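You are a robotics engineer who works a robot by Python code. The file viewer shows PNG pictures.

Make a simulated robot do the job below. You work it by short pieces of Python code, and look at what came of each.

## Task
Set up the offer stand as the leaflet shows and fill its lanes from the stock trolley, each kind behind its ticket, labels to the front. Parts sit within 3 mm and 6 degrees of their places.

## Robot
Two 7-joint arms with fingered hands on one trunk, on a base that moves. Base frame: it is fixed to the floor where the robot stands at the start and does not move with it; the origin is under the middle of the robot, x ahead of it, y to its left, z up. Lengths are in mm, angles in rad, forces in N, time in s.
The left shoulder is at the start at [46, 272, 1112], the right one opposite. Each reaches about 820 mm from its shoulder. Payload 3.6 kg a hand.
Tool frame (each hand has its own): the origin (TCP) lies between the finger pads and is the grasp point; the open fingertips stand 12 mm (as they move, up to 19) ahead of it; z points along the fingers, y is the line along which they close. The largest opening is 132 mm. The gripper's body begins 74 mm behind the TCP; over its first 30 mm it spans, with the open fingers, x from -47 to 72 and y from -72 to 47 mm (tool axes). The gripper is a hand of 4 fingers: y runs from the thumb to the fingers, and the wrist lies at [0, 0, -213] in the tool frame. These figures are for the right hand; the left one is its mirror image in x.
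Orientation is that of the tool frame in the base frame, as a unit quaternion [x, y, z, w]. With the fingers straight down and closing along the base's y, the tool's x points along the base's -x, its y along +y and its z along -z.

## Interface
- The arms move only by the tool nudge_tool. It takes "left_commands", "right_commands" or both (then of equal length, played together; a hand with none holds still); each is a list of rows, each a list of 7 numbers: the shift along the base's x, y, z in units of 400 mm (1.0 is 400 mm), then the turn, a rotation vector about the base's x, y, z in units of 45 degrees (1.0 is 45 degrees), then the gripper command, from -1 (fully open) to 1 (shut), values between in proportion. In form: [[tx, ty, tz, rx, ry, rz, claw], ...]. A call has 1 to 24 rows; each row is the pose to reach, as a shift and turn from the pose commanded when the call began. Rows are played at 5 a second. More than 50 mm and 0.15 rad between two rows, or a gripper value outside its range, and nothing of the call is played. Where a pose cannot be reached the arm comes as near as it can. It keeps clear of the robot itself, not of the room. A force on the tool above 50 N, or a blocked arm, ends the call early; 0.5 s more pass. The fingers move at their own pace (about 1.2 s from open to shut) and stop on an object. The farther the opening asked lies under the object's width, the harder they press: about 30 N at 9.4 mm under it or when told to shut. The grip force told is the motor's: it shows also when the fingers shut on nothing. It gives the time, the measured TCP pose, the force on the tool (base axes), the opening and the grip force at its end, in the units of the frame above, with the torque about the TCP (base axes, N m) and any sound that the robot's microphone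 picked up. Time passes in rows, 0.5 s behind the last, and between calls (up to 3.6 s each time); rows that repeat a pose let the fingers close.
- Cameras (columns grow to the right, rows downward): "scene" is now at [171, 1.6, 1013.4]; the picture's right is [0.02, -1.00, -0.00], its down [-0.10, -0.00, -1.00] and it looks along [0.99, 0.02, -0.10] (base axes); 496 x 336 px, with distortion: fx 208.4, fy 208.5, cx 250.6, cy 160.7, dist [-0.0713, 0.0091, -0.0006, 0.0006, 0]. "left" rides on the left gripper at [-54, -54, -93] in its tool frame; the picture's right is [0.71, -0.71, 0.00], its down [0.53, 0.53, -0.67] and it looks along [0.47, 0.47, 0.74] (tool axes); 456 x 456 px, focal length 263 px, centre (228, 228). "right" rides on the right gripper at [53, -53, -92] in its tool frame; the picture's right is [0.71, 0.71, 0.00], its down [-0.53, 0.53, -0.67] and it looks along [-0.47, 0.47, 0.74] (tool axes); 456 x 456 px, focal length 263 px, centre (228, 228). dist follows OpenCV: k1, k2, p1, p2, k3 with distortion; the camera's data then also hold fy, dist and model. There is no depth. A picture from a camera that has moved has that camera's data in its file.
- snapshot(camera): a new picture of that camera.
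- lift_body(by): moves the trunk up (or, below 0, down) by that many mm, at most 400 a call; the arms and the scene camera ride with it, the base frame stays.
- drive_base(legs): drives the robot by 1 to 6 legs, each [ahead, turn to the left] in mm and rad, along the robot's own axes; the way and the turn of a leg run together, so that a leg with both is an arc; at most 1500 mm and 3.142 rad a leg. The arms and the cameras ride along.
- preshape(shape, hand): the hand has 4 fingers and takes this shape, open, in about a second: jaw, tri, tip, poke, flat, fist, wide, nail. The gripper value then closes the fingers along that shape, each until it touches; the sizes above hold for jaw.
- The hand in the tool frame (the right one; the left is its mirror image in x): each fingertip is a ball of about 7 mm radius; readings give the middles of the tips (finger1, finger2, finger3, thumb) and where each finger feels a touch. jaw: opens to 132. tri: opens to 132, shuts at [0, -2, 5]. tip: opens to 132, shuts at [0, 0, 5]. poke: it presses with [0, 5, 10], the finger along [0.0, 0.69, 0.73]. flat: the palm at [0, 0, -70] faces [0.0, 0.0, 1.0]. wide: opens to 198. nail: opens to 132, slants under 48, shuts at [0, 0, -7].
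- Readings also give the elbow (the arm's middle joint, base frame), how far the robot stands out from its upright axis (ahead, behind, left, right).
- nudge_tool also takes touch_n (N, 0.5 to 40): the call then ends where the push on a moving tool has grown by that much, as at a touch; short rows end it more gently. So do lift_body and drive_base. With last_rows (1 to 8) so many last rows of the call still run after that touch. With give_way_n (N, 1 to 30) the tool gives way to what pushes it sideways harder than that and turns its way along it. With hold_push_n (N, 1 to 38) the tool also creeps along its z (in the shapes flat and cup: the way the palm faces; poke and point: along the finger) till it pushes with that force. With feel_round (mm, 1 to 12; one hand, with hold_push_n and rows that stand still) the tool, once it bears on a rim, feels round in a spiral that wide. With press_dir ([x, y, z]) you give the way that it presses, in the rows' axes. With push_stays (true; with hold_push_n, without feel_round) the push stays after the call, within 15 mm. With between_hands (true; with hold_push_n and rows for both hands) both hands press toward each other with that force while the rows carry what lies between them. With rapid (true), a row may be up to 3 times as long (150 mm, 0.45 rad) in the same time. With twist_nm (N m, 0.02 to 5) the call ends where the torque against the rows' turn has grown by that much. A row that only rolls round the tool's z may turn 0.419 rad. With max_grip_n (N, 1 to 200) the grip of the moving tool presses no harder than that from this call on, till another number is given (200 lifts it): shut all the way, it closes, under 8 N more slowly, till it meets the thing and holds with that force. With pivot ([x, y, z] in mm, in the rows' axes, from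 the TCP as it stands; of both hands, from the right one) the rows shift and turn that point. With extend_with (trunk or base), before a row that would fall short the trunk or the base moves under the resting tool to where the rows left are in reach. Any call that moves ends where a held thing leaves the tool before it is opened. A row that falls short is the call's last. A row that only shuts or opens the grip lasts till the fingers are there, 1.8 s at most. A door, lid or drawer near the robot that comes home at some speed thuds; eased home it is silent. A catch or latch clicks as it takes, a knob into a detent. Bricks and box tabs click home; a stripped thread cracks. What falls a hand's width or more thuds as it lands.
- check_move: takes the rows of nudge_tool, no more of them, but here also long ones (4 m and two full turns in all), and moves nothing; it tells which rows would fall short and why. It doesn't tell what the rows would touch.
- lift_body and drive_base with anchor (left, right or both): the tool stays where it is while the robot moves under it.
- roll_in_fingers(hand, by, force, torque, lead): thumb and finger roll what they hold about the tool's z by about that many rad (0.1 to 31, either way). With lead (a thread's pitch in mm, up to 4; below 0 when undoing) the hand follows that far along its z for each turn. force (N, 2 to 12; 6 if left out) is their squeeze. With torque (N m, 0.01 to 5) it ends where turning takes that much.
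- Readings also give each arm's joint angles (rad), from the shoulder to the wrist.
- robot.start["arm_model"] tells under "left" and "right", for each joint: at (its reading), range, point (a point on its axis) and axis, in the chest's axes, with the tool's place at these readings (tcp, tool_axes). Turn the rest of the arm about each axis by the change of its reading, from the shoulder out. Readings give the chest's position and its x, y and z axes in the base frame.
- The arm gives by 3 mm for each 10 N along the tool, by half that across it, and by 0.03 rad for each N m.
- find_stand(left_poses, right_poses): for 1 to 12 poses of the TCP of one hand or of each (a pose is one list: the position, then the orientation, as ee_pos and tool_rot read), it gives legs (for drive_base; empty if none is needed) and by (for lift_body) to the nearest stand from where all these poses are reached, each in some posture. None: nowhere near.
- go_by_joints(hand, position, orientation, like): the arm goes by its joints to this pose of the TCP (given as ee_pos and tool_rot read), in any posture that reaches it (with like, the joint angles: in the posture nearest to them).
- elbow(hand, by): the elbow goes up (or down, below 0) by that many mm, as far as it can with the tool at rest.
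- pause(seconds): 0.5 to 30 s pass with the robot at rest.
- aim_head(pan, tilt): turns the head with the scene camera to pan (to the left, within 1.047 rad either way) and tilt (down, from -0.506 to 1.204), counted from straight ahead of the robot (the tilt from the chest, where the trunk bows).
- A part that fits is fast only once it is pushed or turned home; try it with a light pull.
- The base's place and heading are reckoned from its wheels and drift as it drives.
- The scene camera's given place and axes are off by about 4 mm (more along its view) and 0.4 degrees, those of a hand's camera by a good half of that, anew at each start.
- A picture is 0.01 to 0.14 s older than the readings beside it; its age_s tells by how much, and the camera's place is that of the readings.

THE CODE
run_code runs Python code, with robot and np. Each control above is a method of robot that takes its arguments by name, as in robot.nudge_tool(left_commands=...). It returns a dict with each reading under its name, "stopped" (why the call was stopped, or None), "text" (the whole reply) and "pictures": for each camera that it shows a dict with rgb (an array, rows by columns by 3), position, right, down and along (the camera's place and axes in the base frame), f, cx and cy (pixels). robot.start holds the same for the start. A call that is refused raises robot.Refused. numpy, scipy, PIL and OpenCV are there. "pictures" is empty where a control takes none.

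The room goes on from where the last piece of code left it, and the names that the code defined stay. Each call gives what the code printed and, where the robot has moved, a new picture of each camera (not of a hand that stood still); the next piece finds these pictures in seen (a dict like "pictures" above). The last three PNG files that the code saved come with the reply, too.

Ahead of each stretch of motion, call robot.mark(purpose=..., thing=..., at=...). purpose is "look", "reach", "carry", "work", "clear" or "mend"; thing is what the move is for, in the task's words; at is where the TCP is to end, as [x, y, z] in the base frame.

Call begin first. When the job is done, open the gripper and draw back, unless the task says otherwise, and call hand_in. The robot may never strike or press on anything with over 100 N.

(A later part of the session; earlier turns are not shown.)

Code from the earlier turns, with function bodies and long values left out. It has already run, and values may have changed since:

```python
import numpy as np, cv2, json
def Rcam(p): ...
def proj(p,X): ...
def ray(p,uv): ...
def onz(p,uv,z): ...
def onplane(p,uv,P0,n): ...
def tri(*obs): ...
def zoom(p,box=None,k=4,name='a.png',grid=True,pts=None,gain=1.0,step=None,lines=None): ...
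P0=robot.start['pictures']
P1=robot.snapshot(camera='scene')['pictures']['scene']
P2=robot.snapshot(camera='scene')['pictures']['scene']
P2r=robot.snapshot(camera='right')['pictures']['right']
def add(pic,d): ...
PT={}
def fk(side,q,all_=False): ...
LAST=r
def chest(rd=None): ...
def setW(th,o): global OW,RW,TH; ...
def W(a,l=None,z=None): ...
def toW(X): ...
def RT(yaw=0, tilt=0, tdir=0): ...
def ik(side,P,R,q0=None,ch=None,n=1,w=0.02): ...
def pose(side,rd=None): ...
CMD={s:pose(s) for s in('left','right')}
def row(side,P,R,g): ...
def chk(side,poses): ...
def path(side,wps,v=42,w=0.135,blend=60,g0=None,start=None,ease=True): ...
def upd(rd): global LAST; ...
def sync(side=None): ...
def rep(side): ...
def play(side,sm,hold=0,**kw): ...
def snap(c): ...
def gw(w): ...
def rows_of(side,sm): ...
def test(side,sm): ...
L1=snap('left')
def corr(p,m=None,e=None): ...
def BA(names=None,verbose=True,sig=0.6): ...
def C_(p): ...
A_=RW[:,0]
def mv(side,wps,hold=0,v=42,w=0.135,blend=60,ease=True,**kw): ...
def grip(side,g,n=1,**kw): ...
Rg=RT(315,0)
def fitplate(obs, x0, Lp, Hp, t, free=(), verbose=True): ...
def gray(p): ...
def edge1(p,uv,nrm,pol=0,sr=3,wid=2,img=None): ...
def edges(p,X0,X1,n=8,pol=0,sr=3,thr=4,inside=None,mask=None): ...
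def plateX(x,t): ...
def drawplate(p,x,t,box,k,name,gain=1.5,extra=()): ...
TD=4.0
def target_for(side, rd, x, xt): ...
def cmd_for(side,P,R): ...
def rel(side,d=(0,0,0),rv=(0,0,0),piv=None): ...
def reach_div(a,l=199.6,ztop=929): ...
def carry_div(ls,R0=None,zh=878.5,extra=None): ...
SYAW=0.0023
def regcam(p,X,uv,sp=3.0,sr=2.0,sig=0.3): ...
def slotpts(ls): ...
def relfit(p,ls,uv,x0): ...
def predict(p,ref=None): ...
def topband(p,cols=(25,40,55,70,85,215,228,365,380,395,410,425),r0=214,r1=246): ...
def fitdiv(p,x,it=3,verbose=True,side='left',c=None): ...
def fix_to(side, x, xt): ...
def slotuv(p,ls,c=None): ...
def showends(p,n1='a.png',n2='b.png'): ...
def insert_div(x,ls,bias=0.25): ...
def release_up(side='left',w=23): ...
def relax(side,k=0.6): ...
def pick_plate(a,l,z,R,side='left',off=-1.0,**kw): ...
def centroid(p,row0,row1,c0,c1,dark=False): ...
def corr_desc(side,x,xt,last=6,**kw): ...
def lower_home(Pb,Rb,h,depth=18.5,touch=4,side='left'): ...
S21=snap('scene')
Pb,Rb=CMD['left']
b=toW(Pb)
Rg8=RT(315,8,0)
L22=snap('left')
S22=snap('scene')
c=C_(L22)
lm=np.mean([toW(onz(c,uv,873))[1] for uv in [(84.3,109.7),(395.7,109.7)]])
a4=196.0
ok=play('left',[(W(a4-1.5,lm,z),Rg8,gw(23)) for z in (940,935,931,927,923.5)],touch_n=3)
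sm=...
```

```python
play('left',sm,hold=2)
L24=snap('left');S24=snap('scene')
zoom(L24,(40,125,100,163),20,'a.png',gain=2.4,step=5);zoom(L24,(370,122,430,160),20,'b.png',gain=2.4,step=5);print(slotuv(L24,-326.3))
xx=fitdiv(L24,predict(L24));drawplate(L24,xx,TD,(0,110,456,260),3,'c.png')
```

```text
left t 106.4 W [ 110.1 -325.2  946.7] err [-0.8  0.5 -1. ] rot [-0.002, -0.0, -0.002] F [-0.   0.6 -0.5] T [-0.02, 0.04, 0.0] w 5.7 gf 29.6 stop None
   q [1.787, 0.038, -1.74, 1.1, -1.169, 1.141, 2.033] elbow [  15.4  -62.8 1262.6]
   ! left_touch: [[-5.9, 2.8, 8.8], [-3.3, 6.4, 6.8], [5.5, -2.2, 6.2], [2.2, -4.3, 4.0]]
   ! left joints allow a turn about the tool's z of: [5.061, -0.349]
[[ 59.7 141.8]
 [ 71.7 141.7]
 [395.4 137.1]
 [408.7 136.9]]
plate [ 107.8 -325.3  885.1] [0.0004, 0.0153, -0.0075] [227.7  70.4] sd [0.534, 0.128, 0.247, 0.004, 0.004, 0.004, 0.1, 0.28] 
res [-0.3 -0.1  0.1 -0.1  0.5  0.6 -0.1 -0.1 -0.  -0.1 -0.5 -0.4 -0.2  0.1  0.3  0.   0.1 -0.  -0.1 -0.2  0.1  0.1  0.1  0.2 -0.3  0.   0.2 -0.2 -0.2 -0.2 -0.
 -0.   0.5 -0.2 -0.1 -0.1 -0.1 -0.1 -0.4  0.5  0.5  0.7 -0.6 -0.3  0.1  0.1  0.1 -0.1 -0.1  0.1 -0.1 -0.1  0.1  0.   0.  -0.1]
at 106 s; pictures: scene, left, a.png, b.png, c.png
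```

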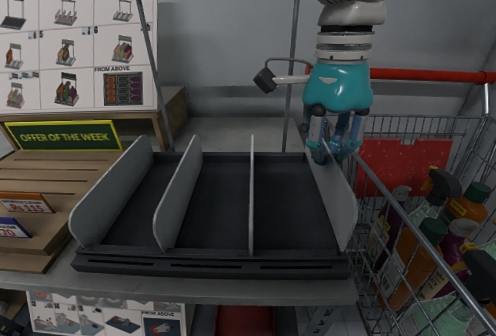

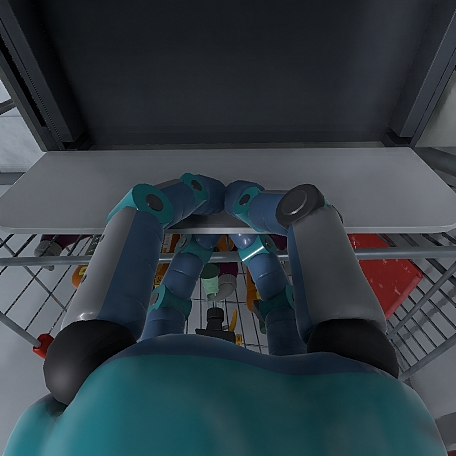

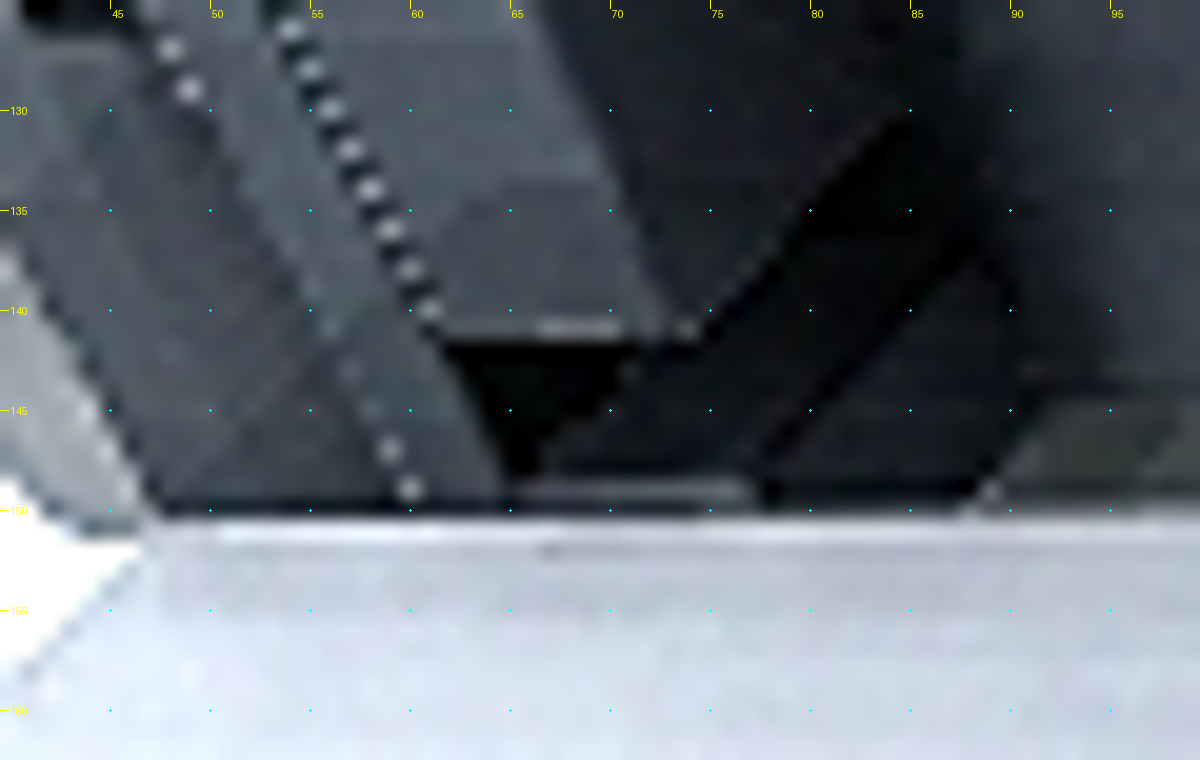

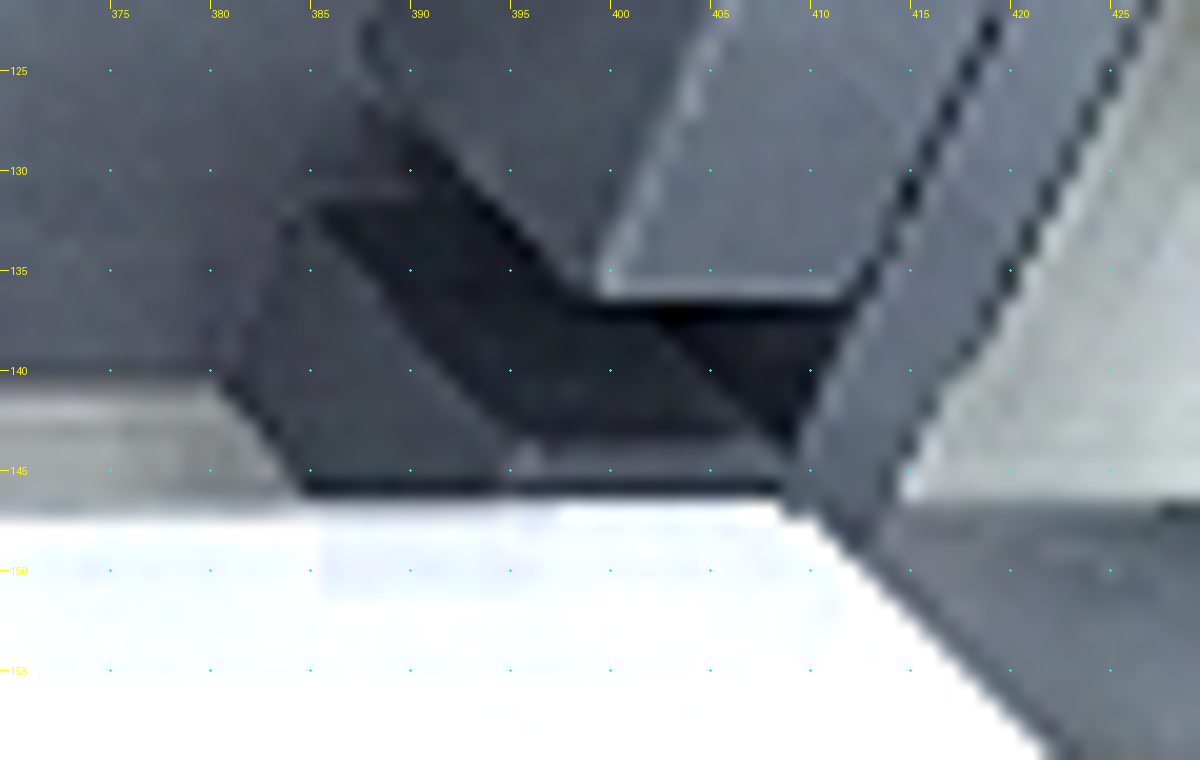

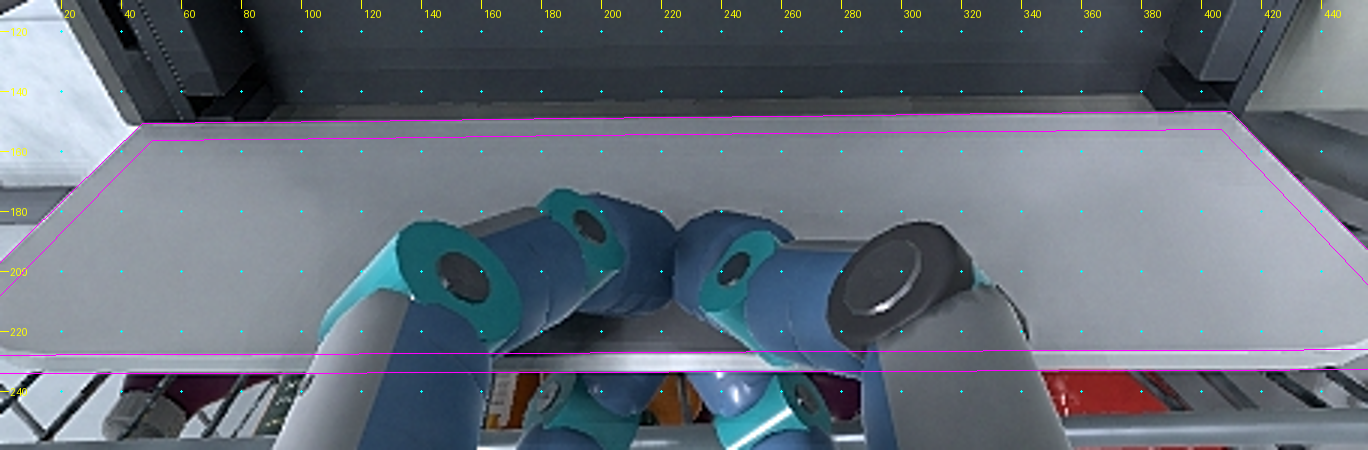

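```python
x24=relfit(L24,-326.3,[(61.6,141.5),(73.6,141.5),(398.8,136.6),(412.6,136.6)],xx)
REF4=(L24['rd'],xx)
corr_desc('left',x24,[110.4,-326.3+0.65,874.8,0,0,SYAW-0.001])
L25=snap('left');S25=snap('scene');zoom(L25,(25,130,85,168),20,'a.png',gain=2.4,step=5);zoom(L25,(380,125,440,163),20,'b.png',gain=2.4,step=5);print(slotuv(L25,-326.3))
xx=fitdiv(L25,predict(L25,REF4),verbose=False)
drawplate(S25,xx,TD,(290,120,375,270),7,'c.png',gain=2)
```

```text
reg [-1.7 -0.1  0.8 -0.  -0.4  0.2] res [-0.   0.1  0.  -0.1  0.2  0.1 -0.2 -0.1]
plate [ 105.9 -325.8  884.5] [0.0003, 0.0151, -0.0076]  off: a -4.1  lateral front 1.61 rear -0.57  height front 14.7 rear 11.3
left t 107.6 W [ 115.2 -323.9  937.6] err [ 0.7  1.7 -0.5] rot [-0.001, 0.001, 0.003] F [-0.5  0.3  0. ] T [-0.02, 0.05, 0.04] w 5.8 gf 29.9 stop None
   q [1.777, 0.03, -1.756, 1.087, -1.185, 1.122, 2.046] elbow [  16.2  -65.1 1260.1]
   ! left_touch: [[-6.8, 2.8, 8.5], [-3.5, 6.6, 6.7], [4.7, -2.1, 6.4], [1.9, -5.6, 4.4]]
   ! left joints allow a turn about the tool's z of: [5.061, -0.349]
[[ 44.4 149.2]
 [ 56.9 149.1]
 [389.2 146.6]
 [402.5 146.5]]
at 108 s; pictures: scene, left, a.png, b.png, c.png
```

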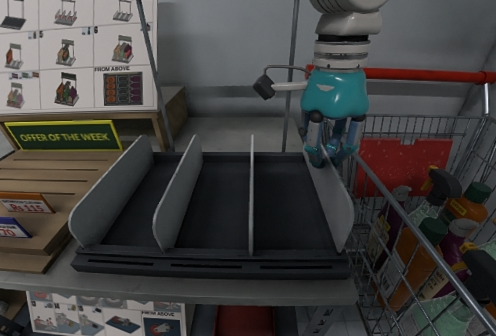

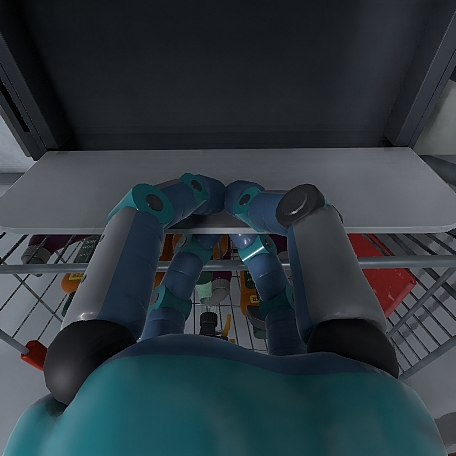

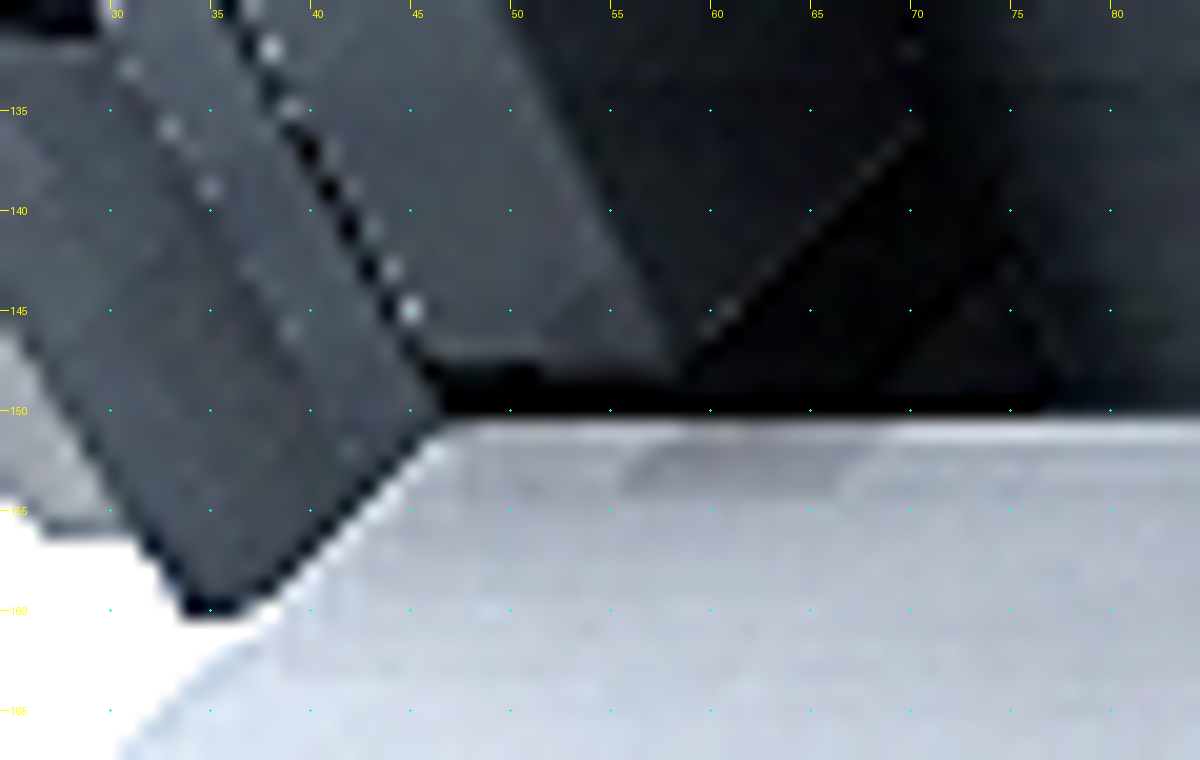

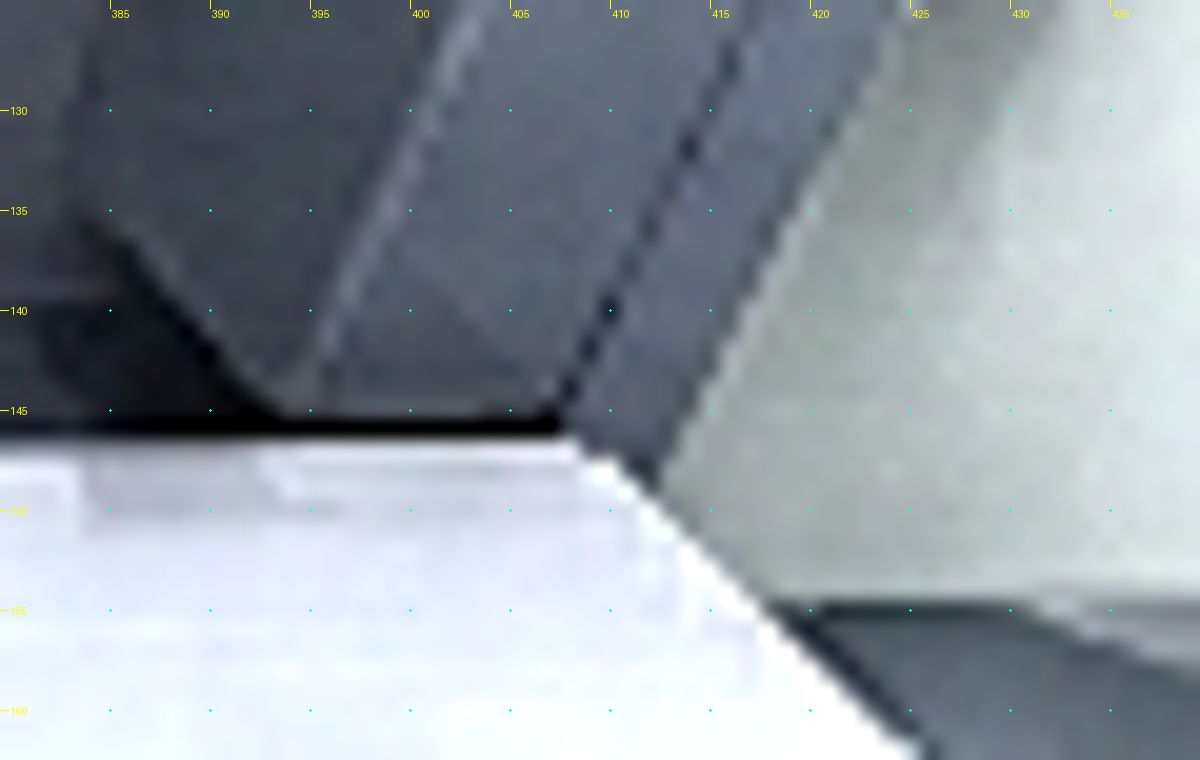

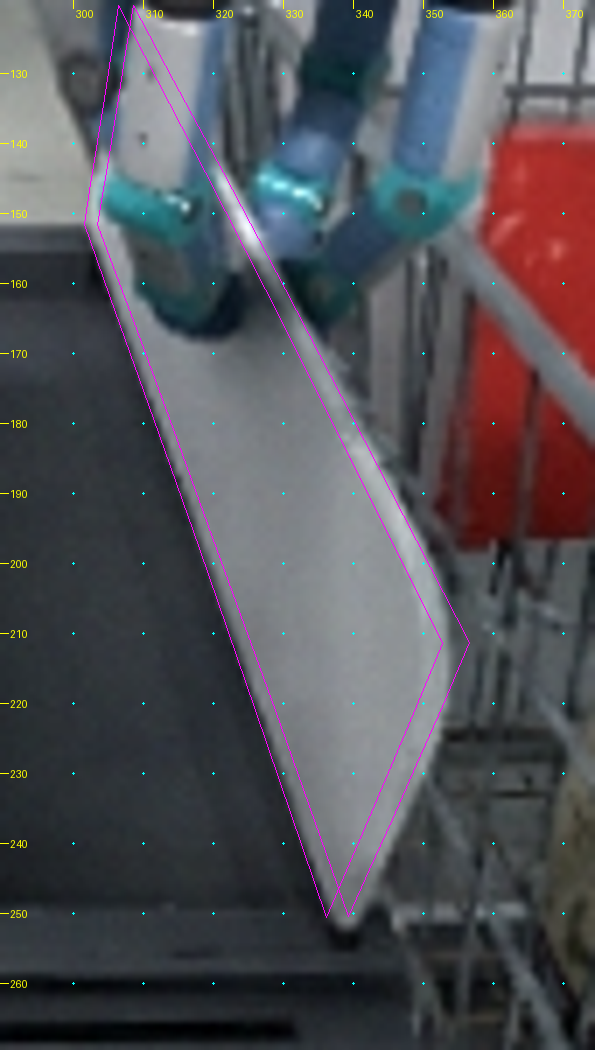

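```python
x25=relfit(L25,-326.3,[(45.7,147.8),(58.5,148.0),(393.7,145.3),(407.6,145.2)],xx)
robot.mark(purpose="work",thing="divider",at=W(115,-325,916).tolist())
xt=np.r_[110.4+0.3*(x25[0]-110.4),-326.3+0.65,x25[2],x25[3],x25[4]*.5,SYAW-0.001]
Pb,Rb=fix_to('left',x25,xt);print((Pb-CMD['left'][0])@RW)
h=x25[2]-871.5;z0=pose('left')[0][2]
ok=play('left',[(Pb,Rb,1)]+[(Pb+[0,0,-dz],Rb,1) for dz in (h-1.5,h+.5,h+2.5,h+4.5)],touch_n=1.6)
L26=snap('left');zoom(L26,(25,130,85,168),20,'a.png',gain=2.4,step=5);zoom(L26,(380,125,440,163),20,'b.png',gain=2.4,step=5)
```

```text
reg [-1.9  0.3  1.6 -0.1 -0.3 -0.1] res [ 0.   0.1 -0.1 -0.1  0.2  0.  -0.2  0. ]
plate [ 111.2 -324.9  875.9] [0.0003, 0.0016, 0.0054]  off: a 1.2  lateral front 1.01 rear 1.69  height front 4.6 rear 4.2
[-0.6 -0.7  0. ]
left t 109.1 W [ 113.9 -326.2  932.6] err [0. 0. 0.] rot [0.0, 0.0, 0.0] F [-1.9  0.5  0.2] T [0.04, -0.12, -0.03] w 5.8 gf 29.8 stop stopped in row 5 (left hand): the force on the tool changed by as much as was asked; the commanded pose now lies on the row's line, as far along as the tool got
   q [1.768, 0.016, -1.761, 1.075, -1.19, 1.119, 2.039] elbow [  16.7  -68.  1253.4]
   ! left_touch: [[-5.7, 2.5, 9.1], [-1.9, 5.8, 7.6], [4.3, -1.8, 5.3], [1.8, -5.2, 3.5]]
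   ! left joints allow a turn about the tool's z of: [5.061, -0.175]
   ! stopped in row 5 (left hand): the force on the tool changed by as much as was asked; the commanded pose now lies on the row's line, as far along as the tool got
at 109 s; pictures: scene, left, a.png, b.png
```

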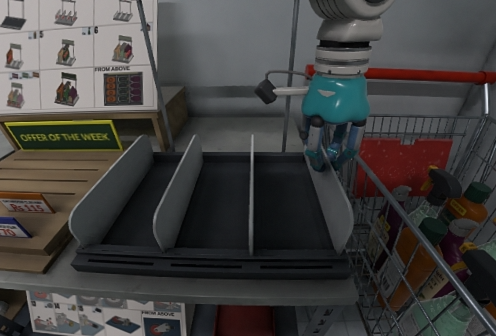

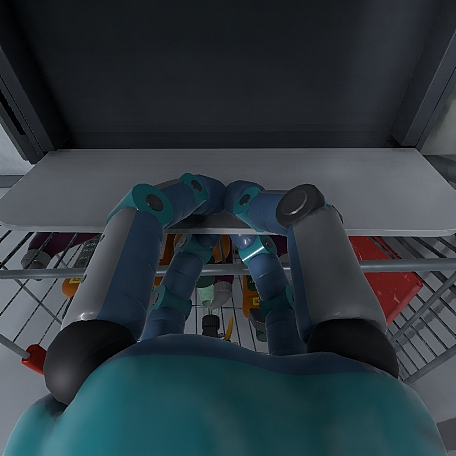

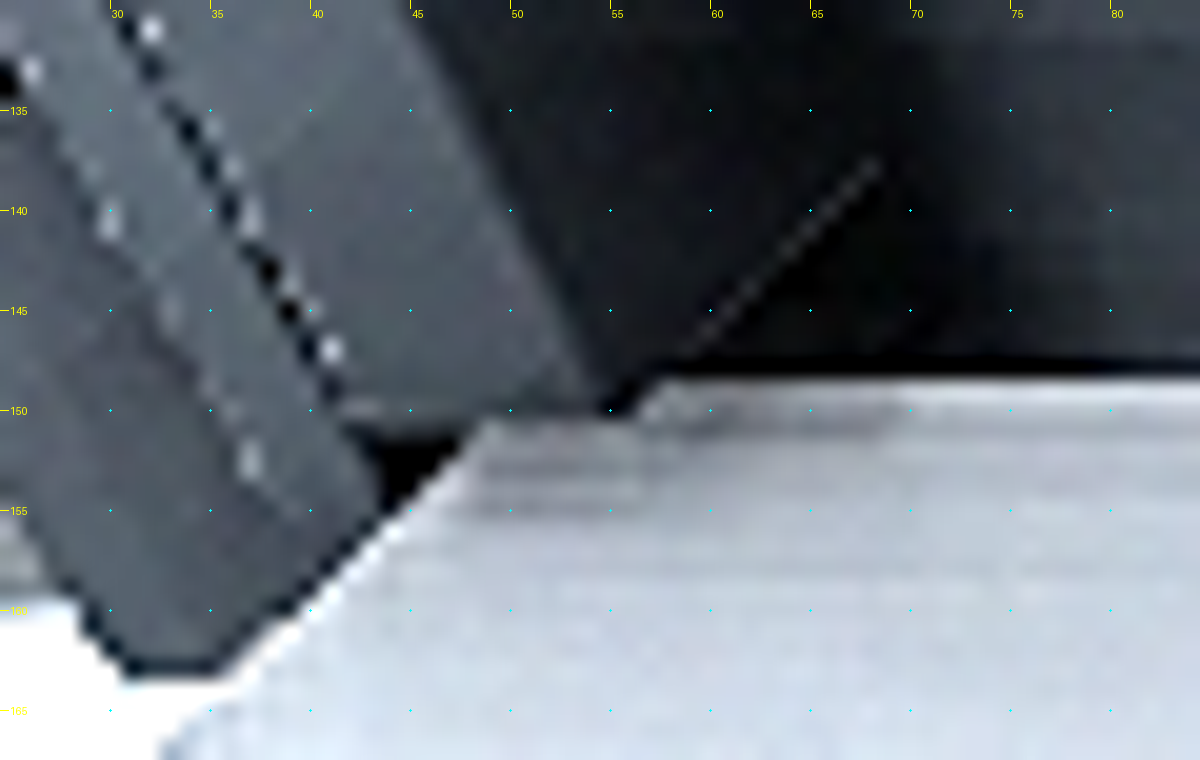

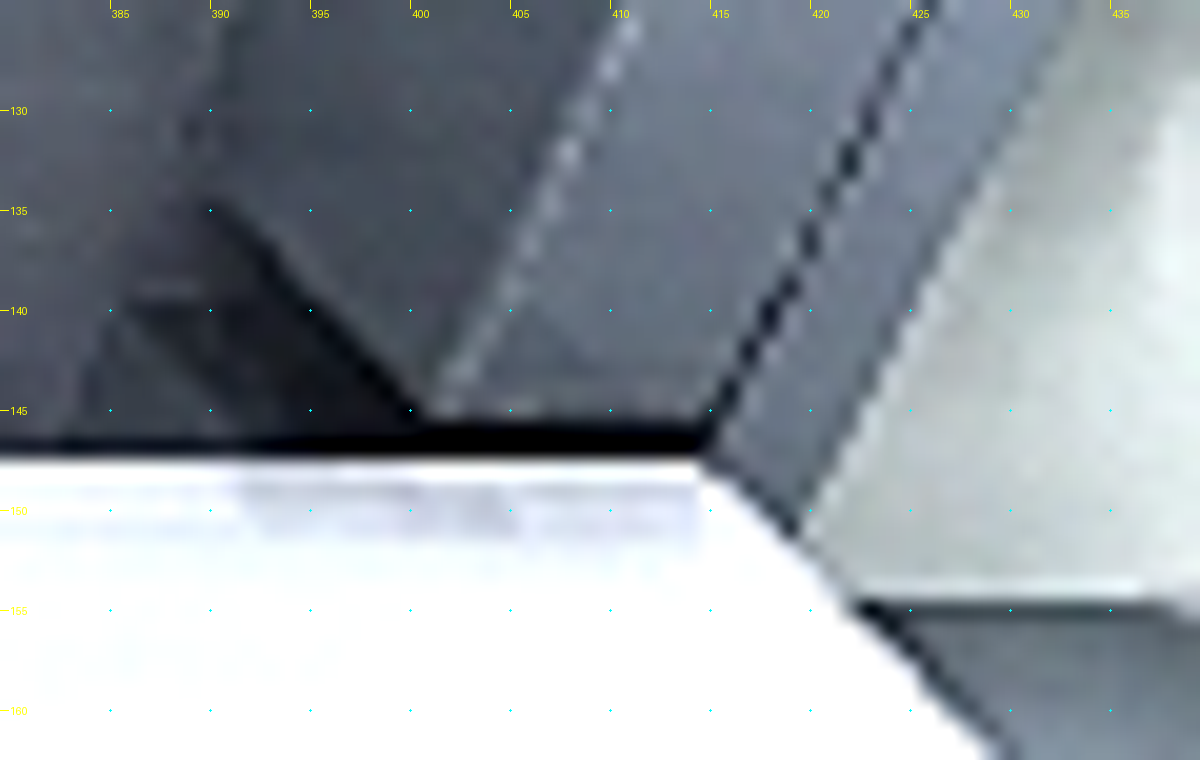

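```python
piv=W(0,-326.3,870)
P1_,R1_=rel('left',(-1,0.1,1.5),(0,0,0.003),piv);P2_,_=rel('left',(-2.0,0.1,1.5),(0,0,0.003),piv)
play('left',[(P1_,R1_,1),(P2_,R1_,1),(P2_,R1_,1)])
L27=snap('left');zoom(L27,(25,130,85,168),20,'a.png',gain=2.4,step=5);zoom(L27,(380,125,440,163),20,'b.png',gain=2.4,step=5)
```

```text
left t 110.2 W [ 111.7 -326.6  935.1] err [-0.1 -0.9  1. ] rot [-0.0, -0.0, -0.003] F [ 0.6 -0.1 -0.8] T [0.03, -0.04, 0.04] w 5.8 gf 29.9 stop None
   q [1.772, 0.021, -1.759, 1.086, -1.189, 1.119, 2.044] elbow [  15.5  -66.6 1259. ]
   ! left_touch: [[-6.2, 2.5, 8.6], [-3.1, 5.8, 7.2], [5.3, -1.7, 5.9], [2.3, -5.4, 3.9]]
   ! left joints allow a turn about the tool's z of: [5.061, -0.349]
at 110 s; pictures: scene, a.png, b.png
```

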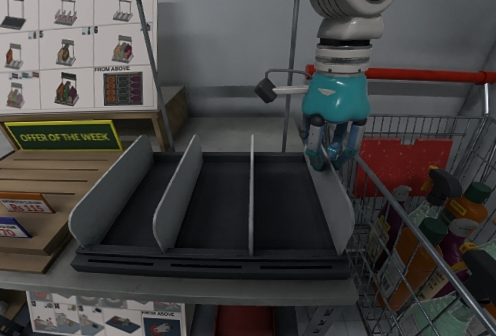

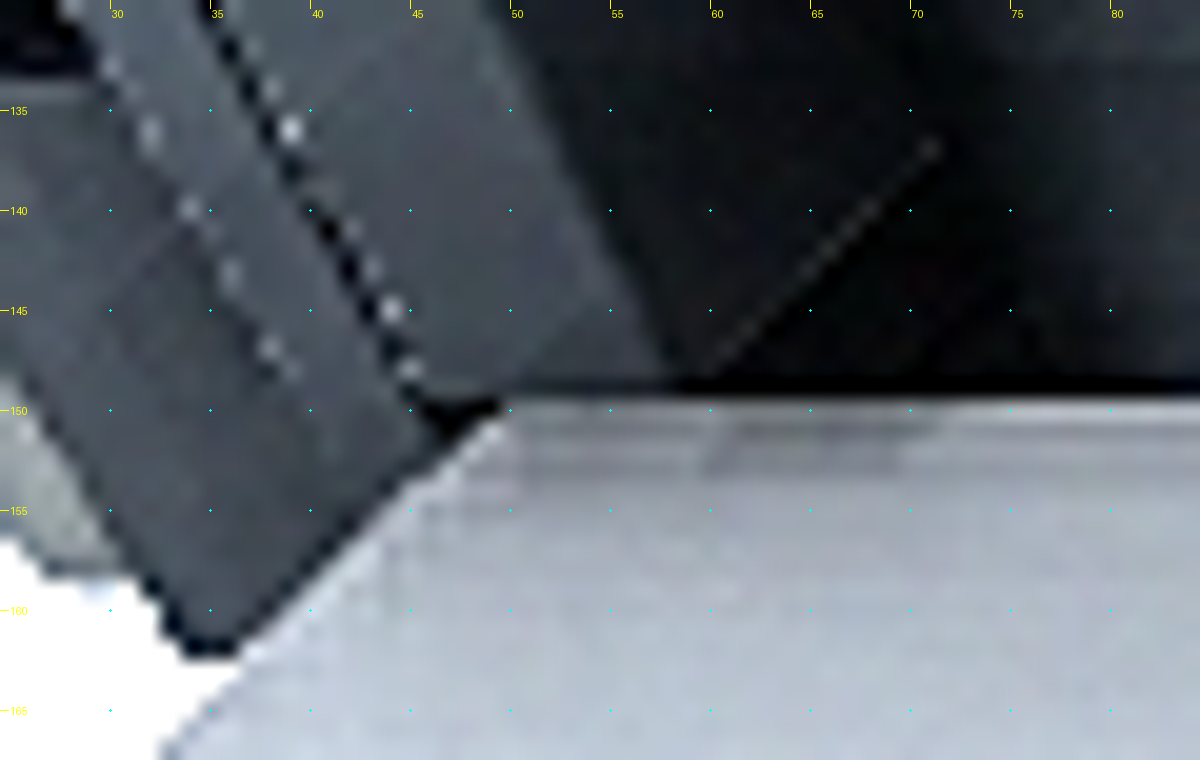

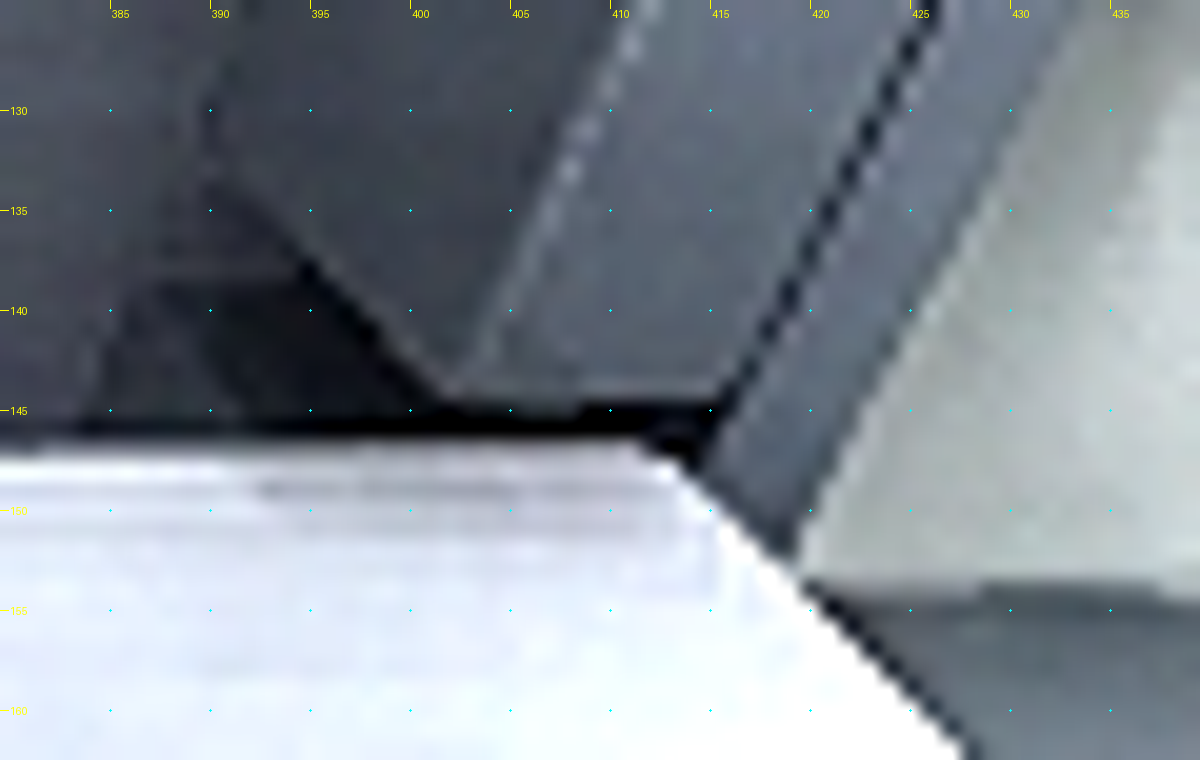

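```python
sm=[rel('left',(0,0,-0.8),(0,0,0.003),piv)+(1,),rel('left',(0,0,-1.2),(0,0,0.005),piv)+(1,),rel('left',(0,0,-1.5),(0,0,0.005),piv)+(1,)]+[rel('left',(0,0,-dz),(0,0,0.005),piv)+(1,) for dz in (3,5,7)]
z0=pose('left')[0][2]
ok=play('left',sm,touch_n=1.8)
if ok:
    Pb,Rb=CMD['left'];play('left',[(Pb+[0,0,-dz],Rb,1) for dz in (3,6,9,11,13,15,17,19)],touch_n=6)
print(z0-pose('left')[0][2])
L28=snap('left');zoom(L28,(0,110,456,260),3,'a.png',gain=2.2)
```

```text
left t 112.1 W [ 112.1 -325.6  927.7] err [0. 0. 0.] rot [0.0, 0.0, 0.0] F [ 1.6 -0.8 -1.7] T [-0.03, -0.04, 0.0] w 5.7 gf 29.9 stop stopped in row 6 (left hand): the force on the tool changed by as much as was asked; the commanded pose now lies on the row's line, as far along as the tool got
   q [1.763, 0.017, -1.768, 1.086, -1.194, 1.108, 2.054] elbow [  17.   -67.7 1252.2]
   ! left_touch: [[-6.5, 3.6, 9.1], [-3.2, 5.6, 6.8], [5.0, -2.4, 7.6], [1.6, -4.5, 3.8]]
   ! left joints allow a turn about the tool's z of: [5.061, -0.349]
   ! stopped in row 6 (left hand): the force on the tool changed by as much as was asked; the commanded pose now lies on the row's line, as far along as the tool got
7.399999999999977
at 112 s; pictures: scene, left, a.png
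```

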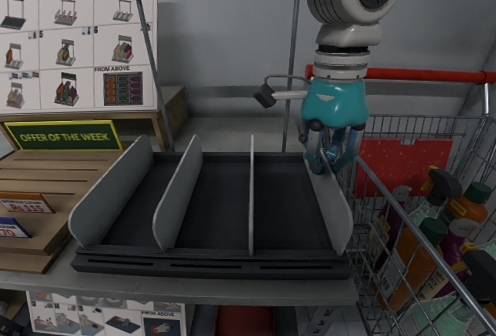

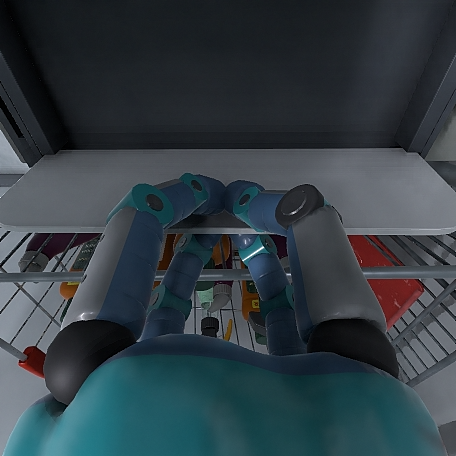

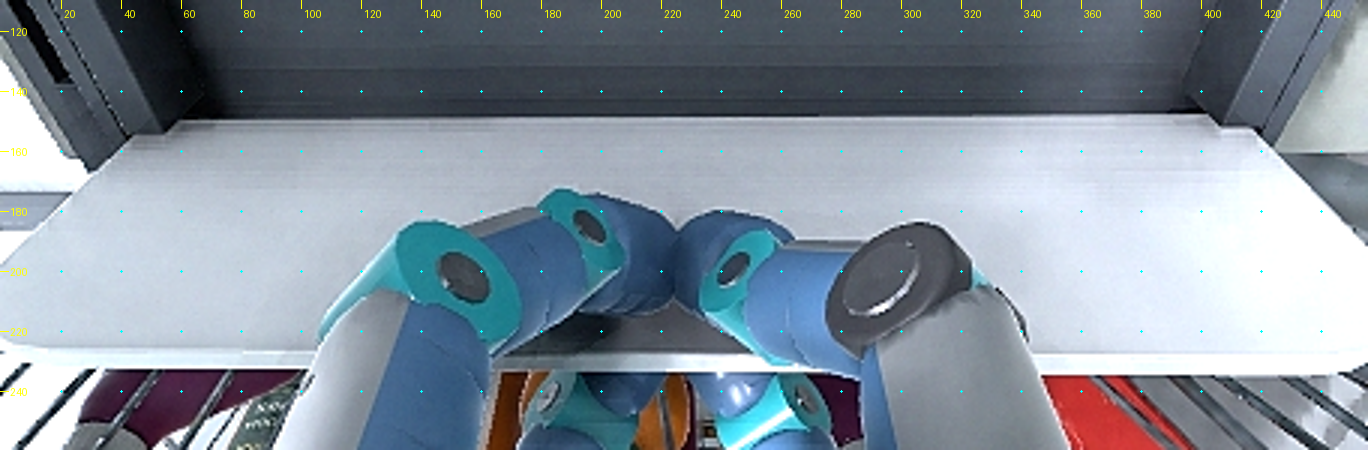

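```python
Pb,Rb=CMD['left'];z0=pose('left')[0][2]
play('left',[(Pb+[0,0,-dz],Rb,1) for dz in (3,6,9,11,13,15,17,19)],touch_n=6);d=z0-pose('left')[0][2];print(d)
L29=snap('left');zoom(L29,(0,110,456,260),3,'a.png',gain=2.2)
c=C_(L22)
sg=[tri((c,(51.5,215.5)),(C_(S22),(110.8,119.6)),(C_(L1),(174.5,30)))[0]]
print(toW(sg[0]),[toW(onz(c,uv,946)) for uv in [(51.5,215.5),(430.5,216.5),(228,214),(228,218.6)]])
if d>9:
    release_up()
    THING='header sign';robot.mark(purpose="reach",thing=THING,at=W(234,201,940).tolist())
    Pb,Rb=CMD['left'];b=toW(Pb)
    sm=path('left',[(W(b[0],b[1]+15,995),Rb,None),(W(130,60,1005),RT(290,4),None),(W(222,196,1000),Rg8,None),(W(231,201,968),Rg8,None)],v=44,w=0.14,blend=[35,80,25])
    test('left',sm);play('left',sm,hold=1)
    L30=snap('left');S30=snap('scene');zoom(L30,(0,60,456,330),3,'b.png',gain=1.3);zoom(S30,(40,100,400,290),4,'c.png',gain=1.8)
```

```text
left t 114.2 W [ 112.3 -324.7  916.3] err [0. 0. 0.] rot [0.0, 0.0, 0.0] F [-0.3 -0.4  0.4] T [0.01, 0.02, -0.03] w 5.7 gf 29.9 stop stopped in row 8 (left hand): the force on the tool changed by as much as was asked; the commanded pose now lies on the row's line, as far along as the tool got
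   q [1.742, 0.002, -1.778, 1.065, -1.201, 1.096, 2.046] elbow [  15.   -71.1 1242.8]
   ! left_touch: [[-5.7, 3.0, 8.9], [-2.6, 6.3, 6.8], [4.3, -1.9, 6.8], [1.9, -5.0, 3.5]]
   ! left joints allow a turn about the tool's z of: [5.061, -0.175]
   ! stopped in row 8 (left hand): the force on the tool changed by as much as was asked; the commanded pose now lies on the row's line, as far along as the tool got
11.400000000000091
[233.9  70.6 945. ] [array([232.1,  73. , 946. ]), array([231.6, 329.4, 946. ]), array([229.9, 192.7, 946. ]), array([234.5, 192.7, 946. ])]
left t 116.2 W [ 111.5 -324.9  942.4] err [-0.8 -0.2  1.1] rot [0.0, 0.0, 0.0] F [ 0.4 -0.3  0.1] T [-0.01, -0.03, 0.0] w 24.4 gf 0.0 stop None
   q [1.784, 0.031, -1.752, 1.096, -1.182, 1.126, 2.054] elbow [  15.8  -63.6 1263.4]
   ! left joints allow a turn about the tool's z of: [5.061, -0.349]
15 rows: every row is in reach
left t 119.8 W [230.5 199.6 967.8] err [-0.5 -1.4 -0.2] rot [0.004, 0.001, 0.005] F [0.3 0.5 0. ] T [0.02, -0.02, 0.02] w 24.4 gf 0.0 stop None
   q [1.691, 1.14, -2.084, 1.381, -1.162, 0.911, 2.731] elbow [ -49.6  260.3 1314. ]
   ! left joints allow a turn about the tool's z of: [5.76, -0.524]
at 120 s; pictures: scene, left, a.png, b.png, c.png
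```

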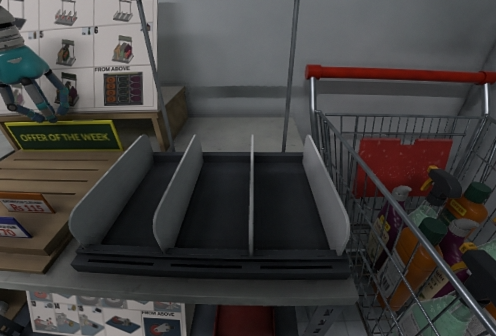

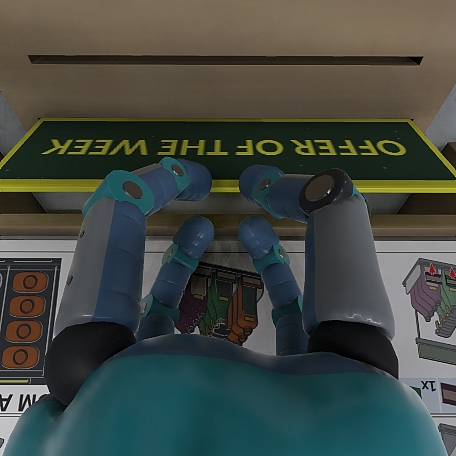

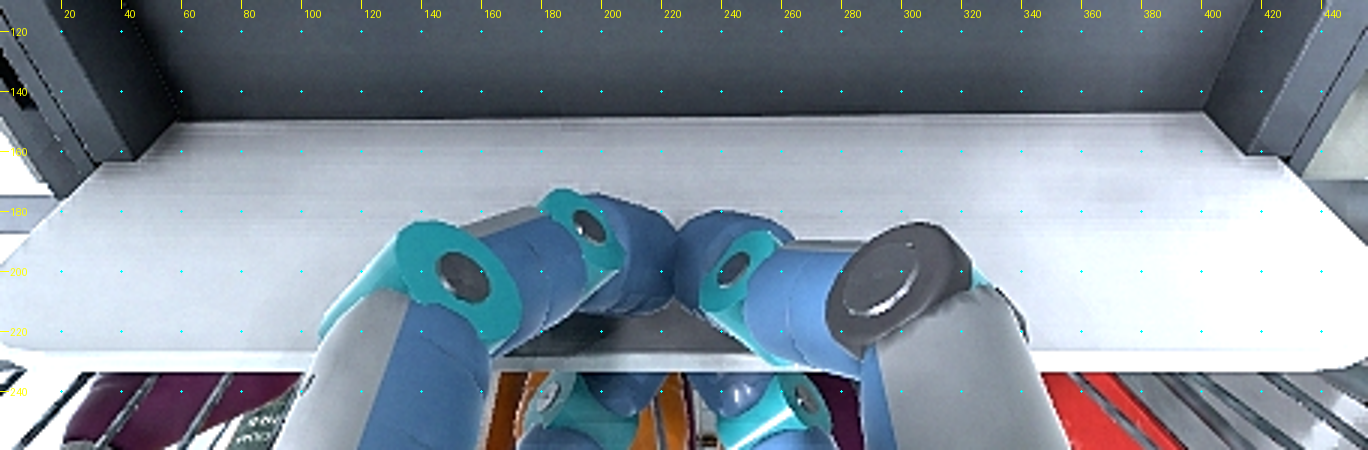

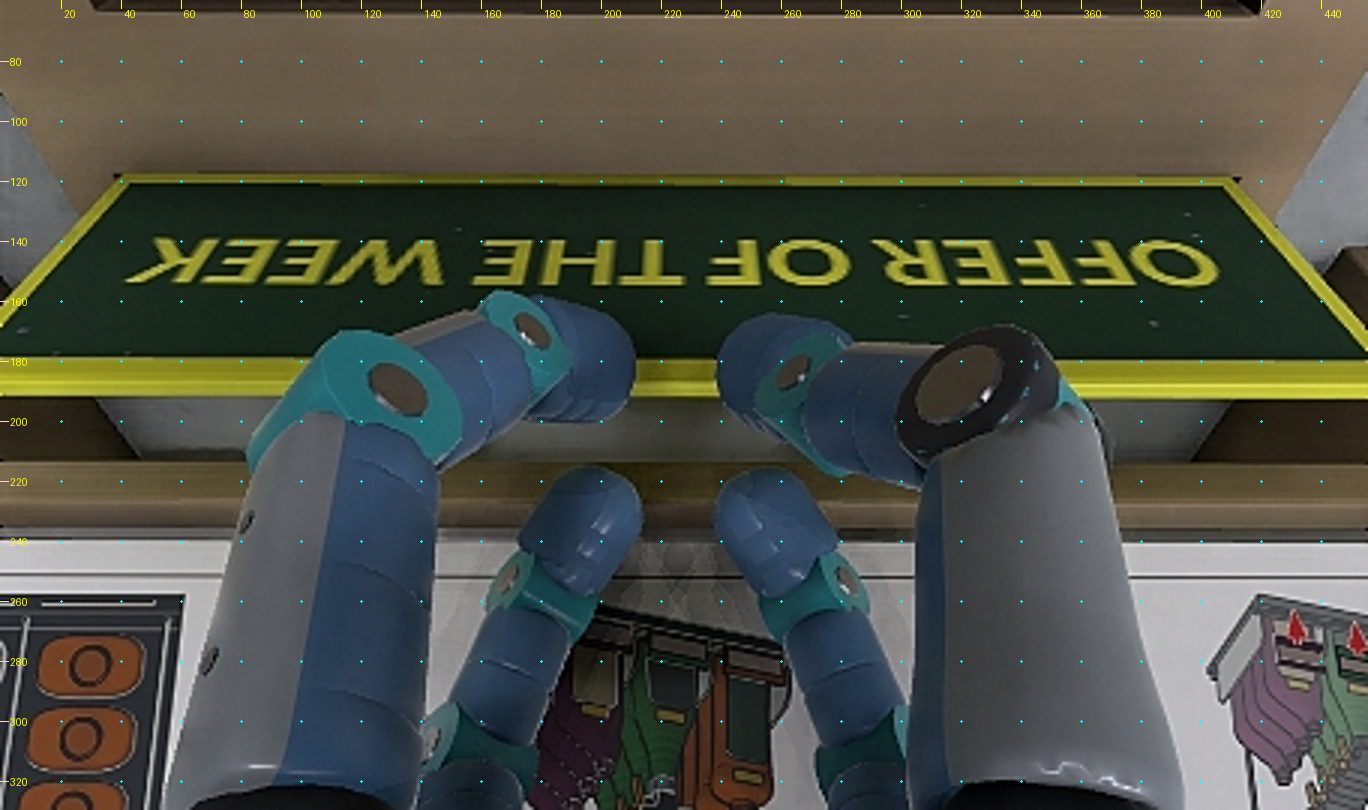

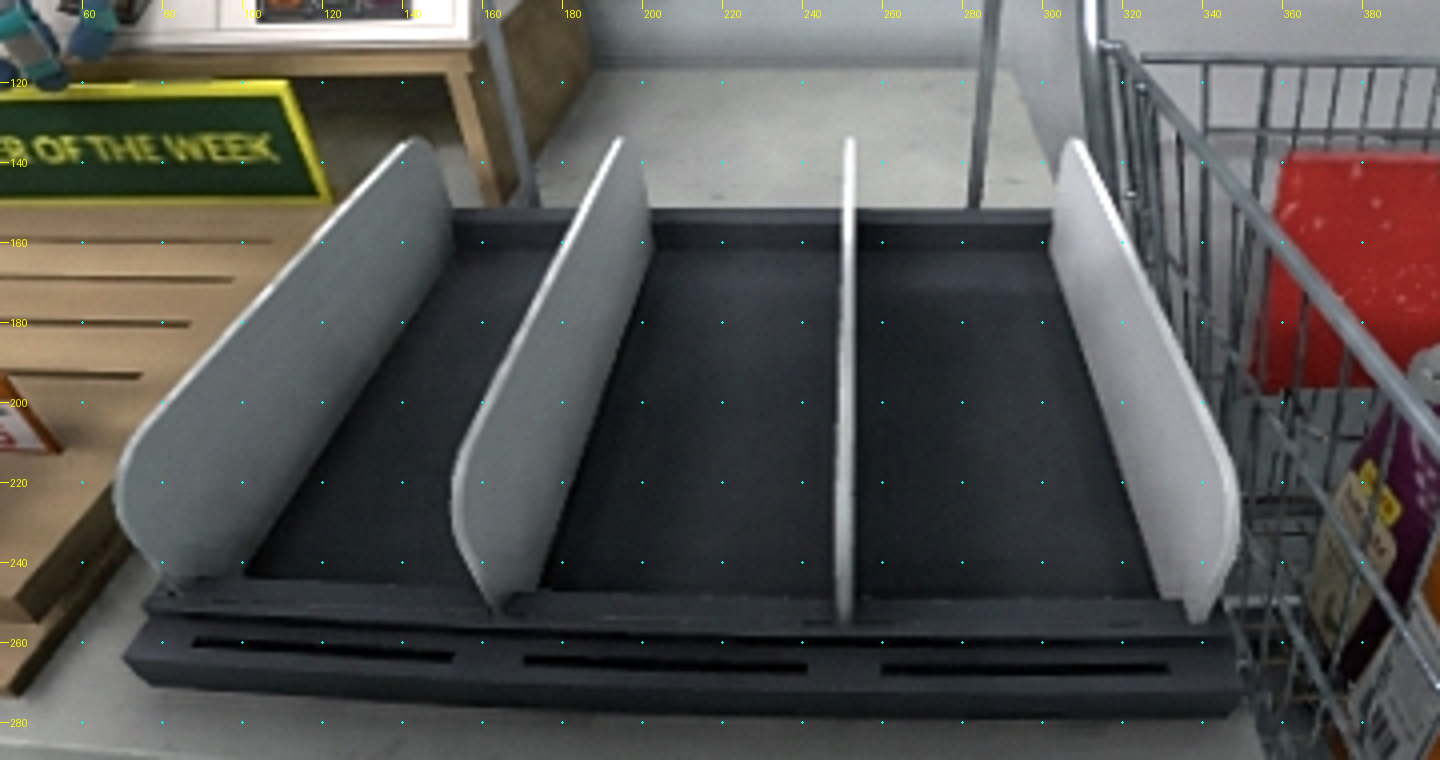

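```python
c=C_(L30);c2=C_(L22)
print('slot',[toW(onz(c,uv,873)) for uv in [(37.3,117.6),(413.3,118.6),(39.5,117.8),(410.7,118.8)]])
for af in (230,231,232): print(af,[toW(onplane(cc,uv,W(af,0,0),A_)) for cc,uv in [(c,(225,185.8)),(c,(225,179.3)),(c2,(228,214)),(c,(0,162)),(c,(455,169.5)),(c2,(51.5,214.5)),(c2,(430.5,215.5))]])
print('rear top',toW(onz(c,(225,191.7),945)))
print('riser',[toW(onplane(c,(225,v),W(264,0,0),A_)) for v in (213.5,227.5,235.5,240)])
zoom(L30,(200,170,260,245),14,'a.png',gain=1.5,step=5)
print(LAST['chest position'],toW(LAST['chest position']))
c_,C=chest()
for dz in (0,60,120,170):
    ch=(c_+[0,0,dz],C);q=None;out=[]
    for P in [W(232,201,940),W(225,201,1000),W(160,100,1150),W(200,-100,1270),W(240,-163,1265),W(240,-163,1225)]:
        e,q=ik('left',P,Rg,q,ch=ch);out.append((round(e,1),round(q[3],2),round(q[5],2),round(q[6],2)))
    print(dz,out)
```

```text
slot [array([231.9,  69.2, 873. ]), array([231.7, 331.5, 873. ]), array([232. ,  70.6, 873. ]), array([231.9, 329.8, 873. ])]
230 [array([230. , 199.7, 946.6]), array([230. , 199.7, 941.4]), array([230. , 192.7, 945.9]), array([230. ,  74.3, 926.7]), array([230. , 326. , 932.8]), array([230. ,  74.5, 947. ]), array([230. , 328.2, 946.6])]
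231 [array([231. , 199.7, 945.4]), array([231. , 199.7, 940.2]), array([231. , 192.7, 945. ]), array([231. ,  72.9, 925.4]), array([231. , 327.4, 931.5]), array([231. ,  73.6, 946.1]), array([231. , 329.3, 945.6])]
232 [array([232. , 199.7, 944.2]), array([232. , 199.7, 939. ]), array([232. , 192.7, 944. ]), array([232. ,  71.5, 924. ]), array([232. , 328.8, 930.1]), array([232. ,  72.7, 945.2]), array([232. , 330.3, 944.7])]
rear top [235.4 199.7 945. ]
riser [array([264. , 199.6, 934. ]), array([264. , 199.6, 945.7]), array([264. , 199.6, 952. ]), array([264. , 199.6, 955.4])]
[523.5, -615.9, 1216.9] [-309.3 -222.9 1216.9]
0 [(np.float64(0.0), np.float64(1.16), np.float64(1.05), np.float64(2.59)), (np.float64(0.0), np.float64(1.24), np.float64(1.17), np.float64(2.63)), (np.float64(0.0), np.float64(1.63), np.float64(1.39), np.float64(2.98)), (np.float64(0.0), np.float64(1.0), np.float64(1.59), np.float64(2.99)), (np.float64(2.2), np.float64(0.19), np.float64(1.89), np.float64(2.83)), (np.float64(0.0), np.float64(0.58), np.float64(1.7), np.float64(2.98))]
60 [(np.float64(0.0), np.float64(1.07), np.float64(0.97), np.float64(2.57)), (np.float64(0.0), np.float64(1.2), np.float64(1.08), np.float64(2.64)), (np.float64(0.0), np.float64(1.69), np.float64(1.21), np.float64(2.99)), (np.float64(0.0), np.float64(1.18), np.float64(1.38), np.float64(2.99)), (np.float64(0.0), np.float64(0.67), np.float64(1.57), np.float64(2.93)), (np.float64(0.0), np.float64(0.8), np.float64(1.44), np.float64(2.97))]
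120 [(np.float64(0.0), np.float64(0.91), np.float64(0.92), np.float64(2.51)), (np.float64(0.0), np.float64(1.12), np.float64(0.99), np.float64(2.61)), (np.float64(0.0), np.float64(1.7), np.float64(1.01), np.float64(2.99)), (np.float64(0.0), np.float64(1.29), np.float64(1.21), np.float64(2.99)), (np.float64(0.0), np.float64(0.85), np.float64(1.38), np.float64(2.96)), (np.float64(0.0), np.float64(0.91), np.float64(1.28), np.float64(2.98))]
170 [(np.float64(0.0), np.float64(0.7), np.float64(0.91), np.float64(2.42)), (np.float64(0.0), np.float64(1.0), np.float64(0.94), np.float64(2.57)), (np.float64(0.0), np.float64(1.69), np.float64(0.87), np.float64(2.99)), (np.float64(0.0), np.float64(1.34), np.float64(1.07), np.float64(2.99)), (np.float64(0.0), np.float64(0.92), np.float64(1.25), np.float64(2.96)), (np.float64(0.0), np.float64(0.95), np.float64(1.17), np.float64(2.98))]
at 120 s; pictures: a.png
```

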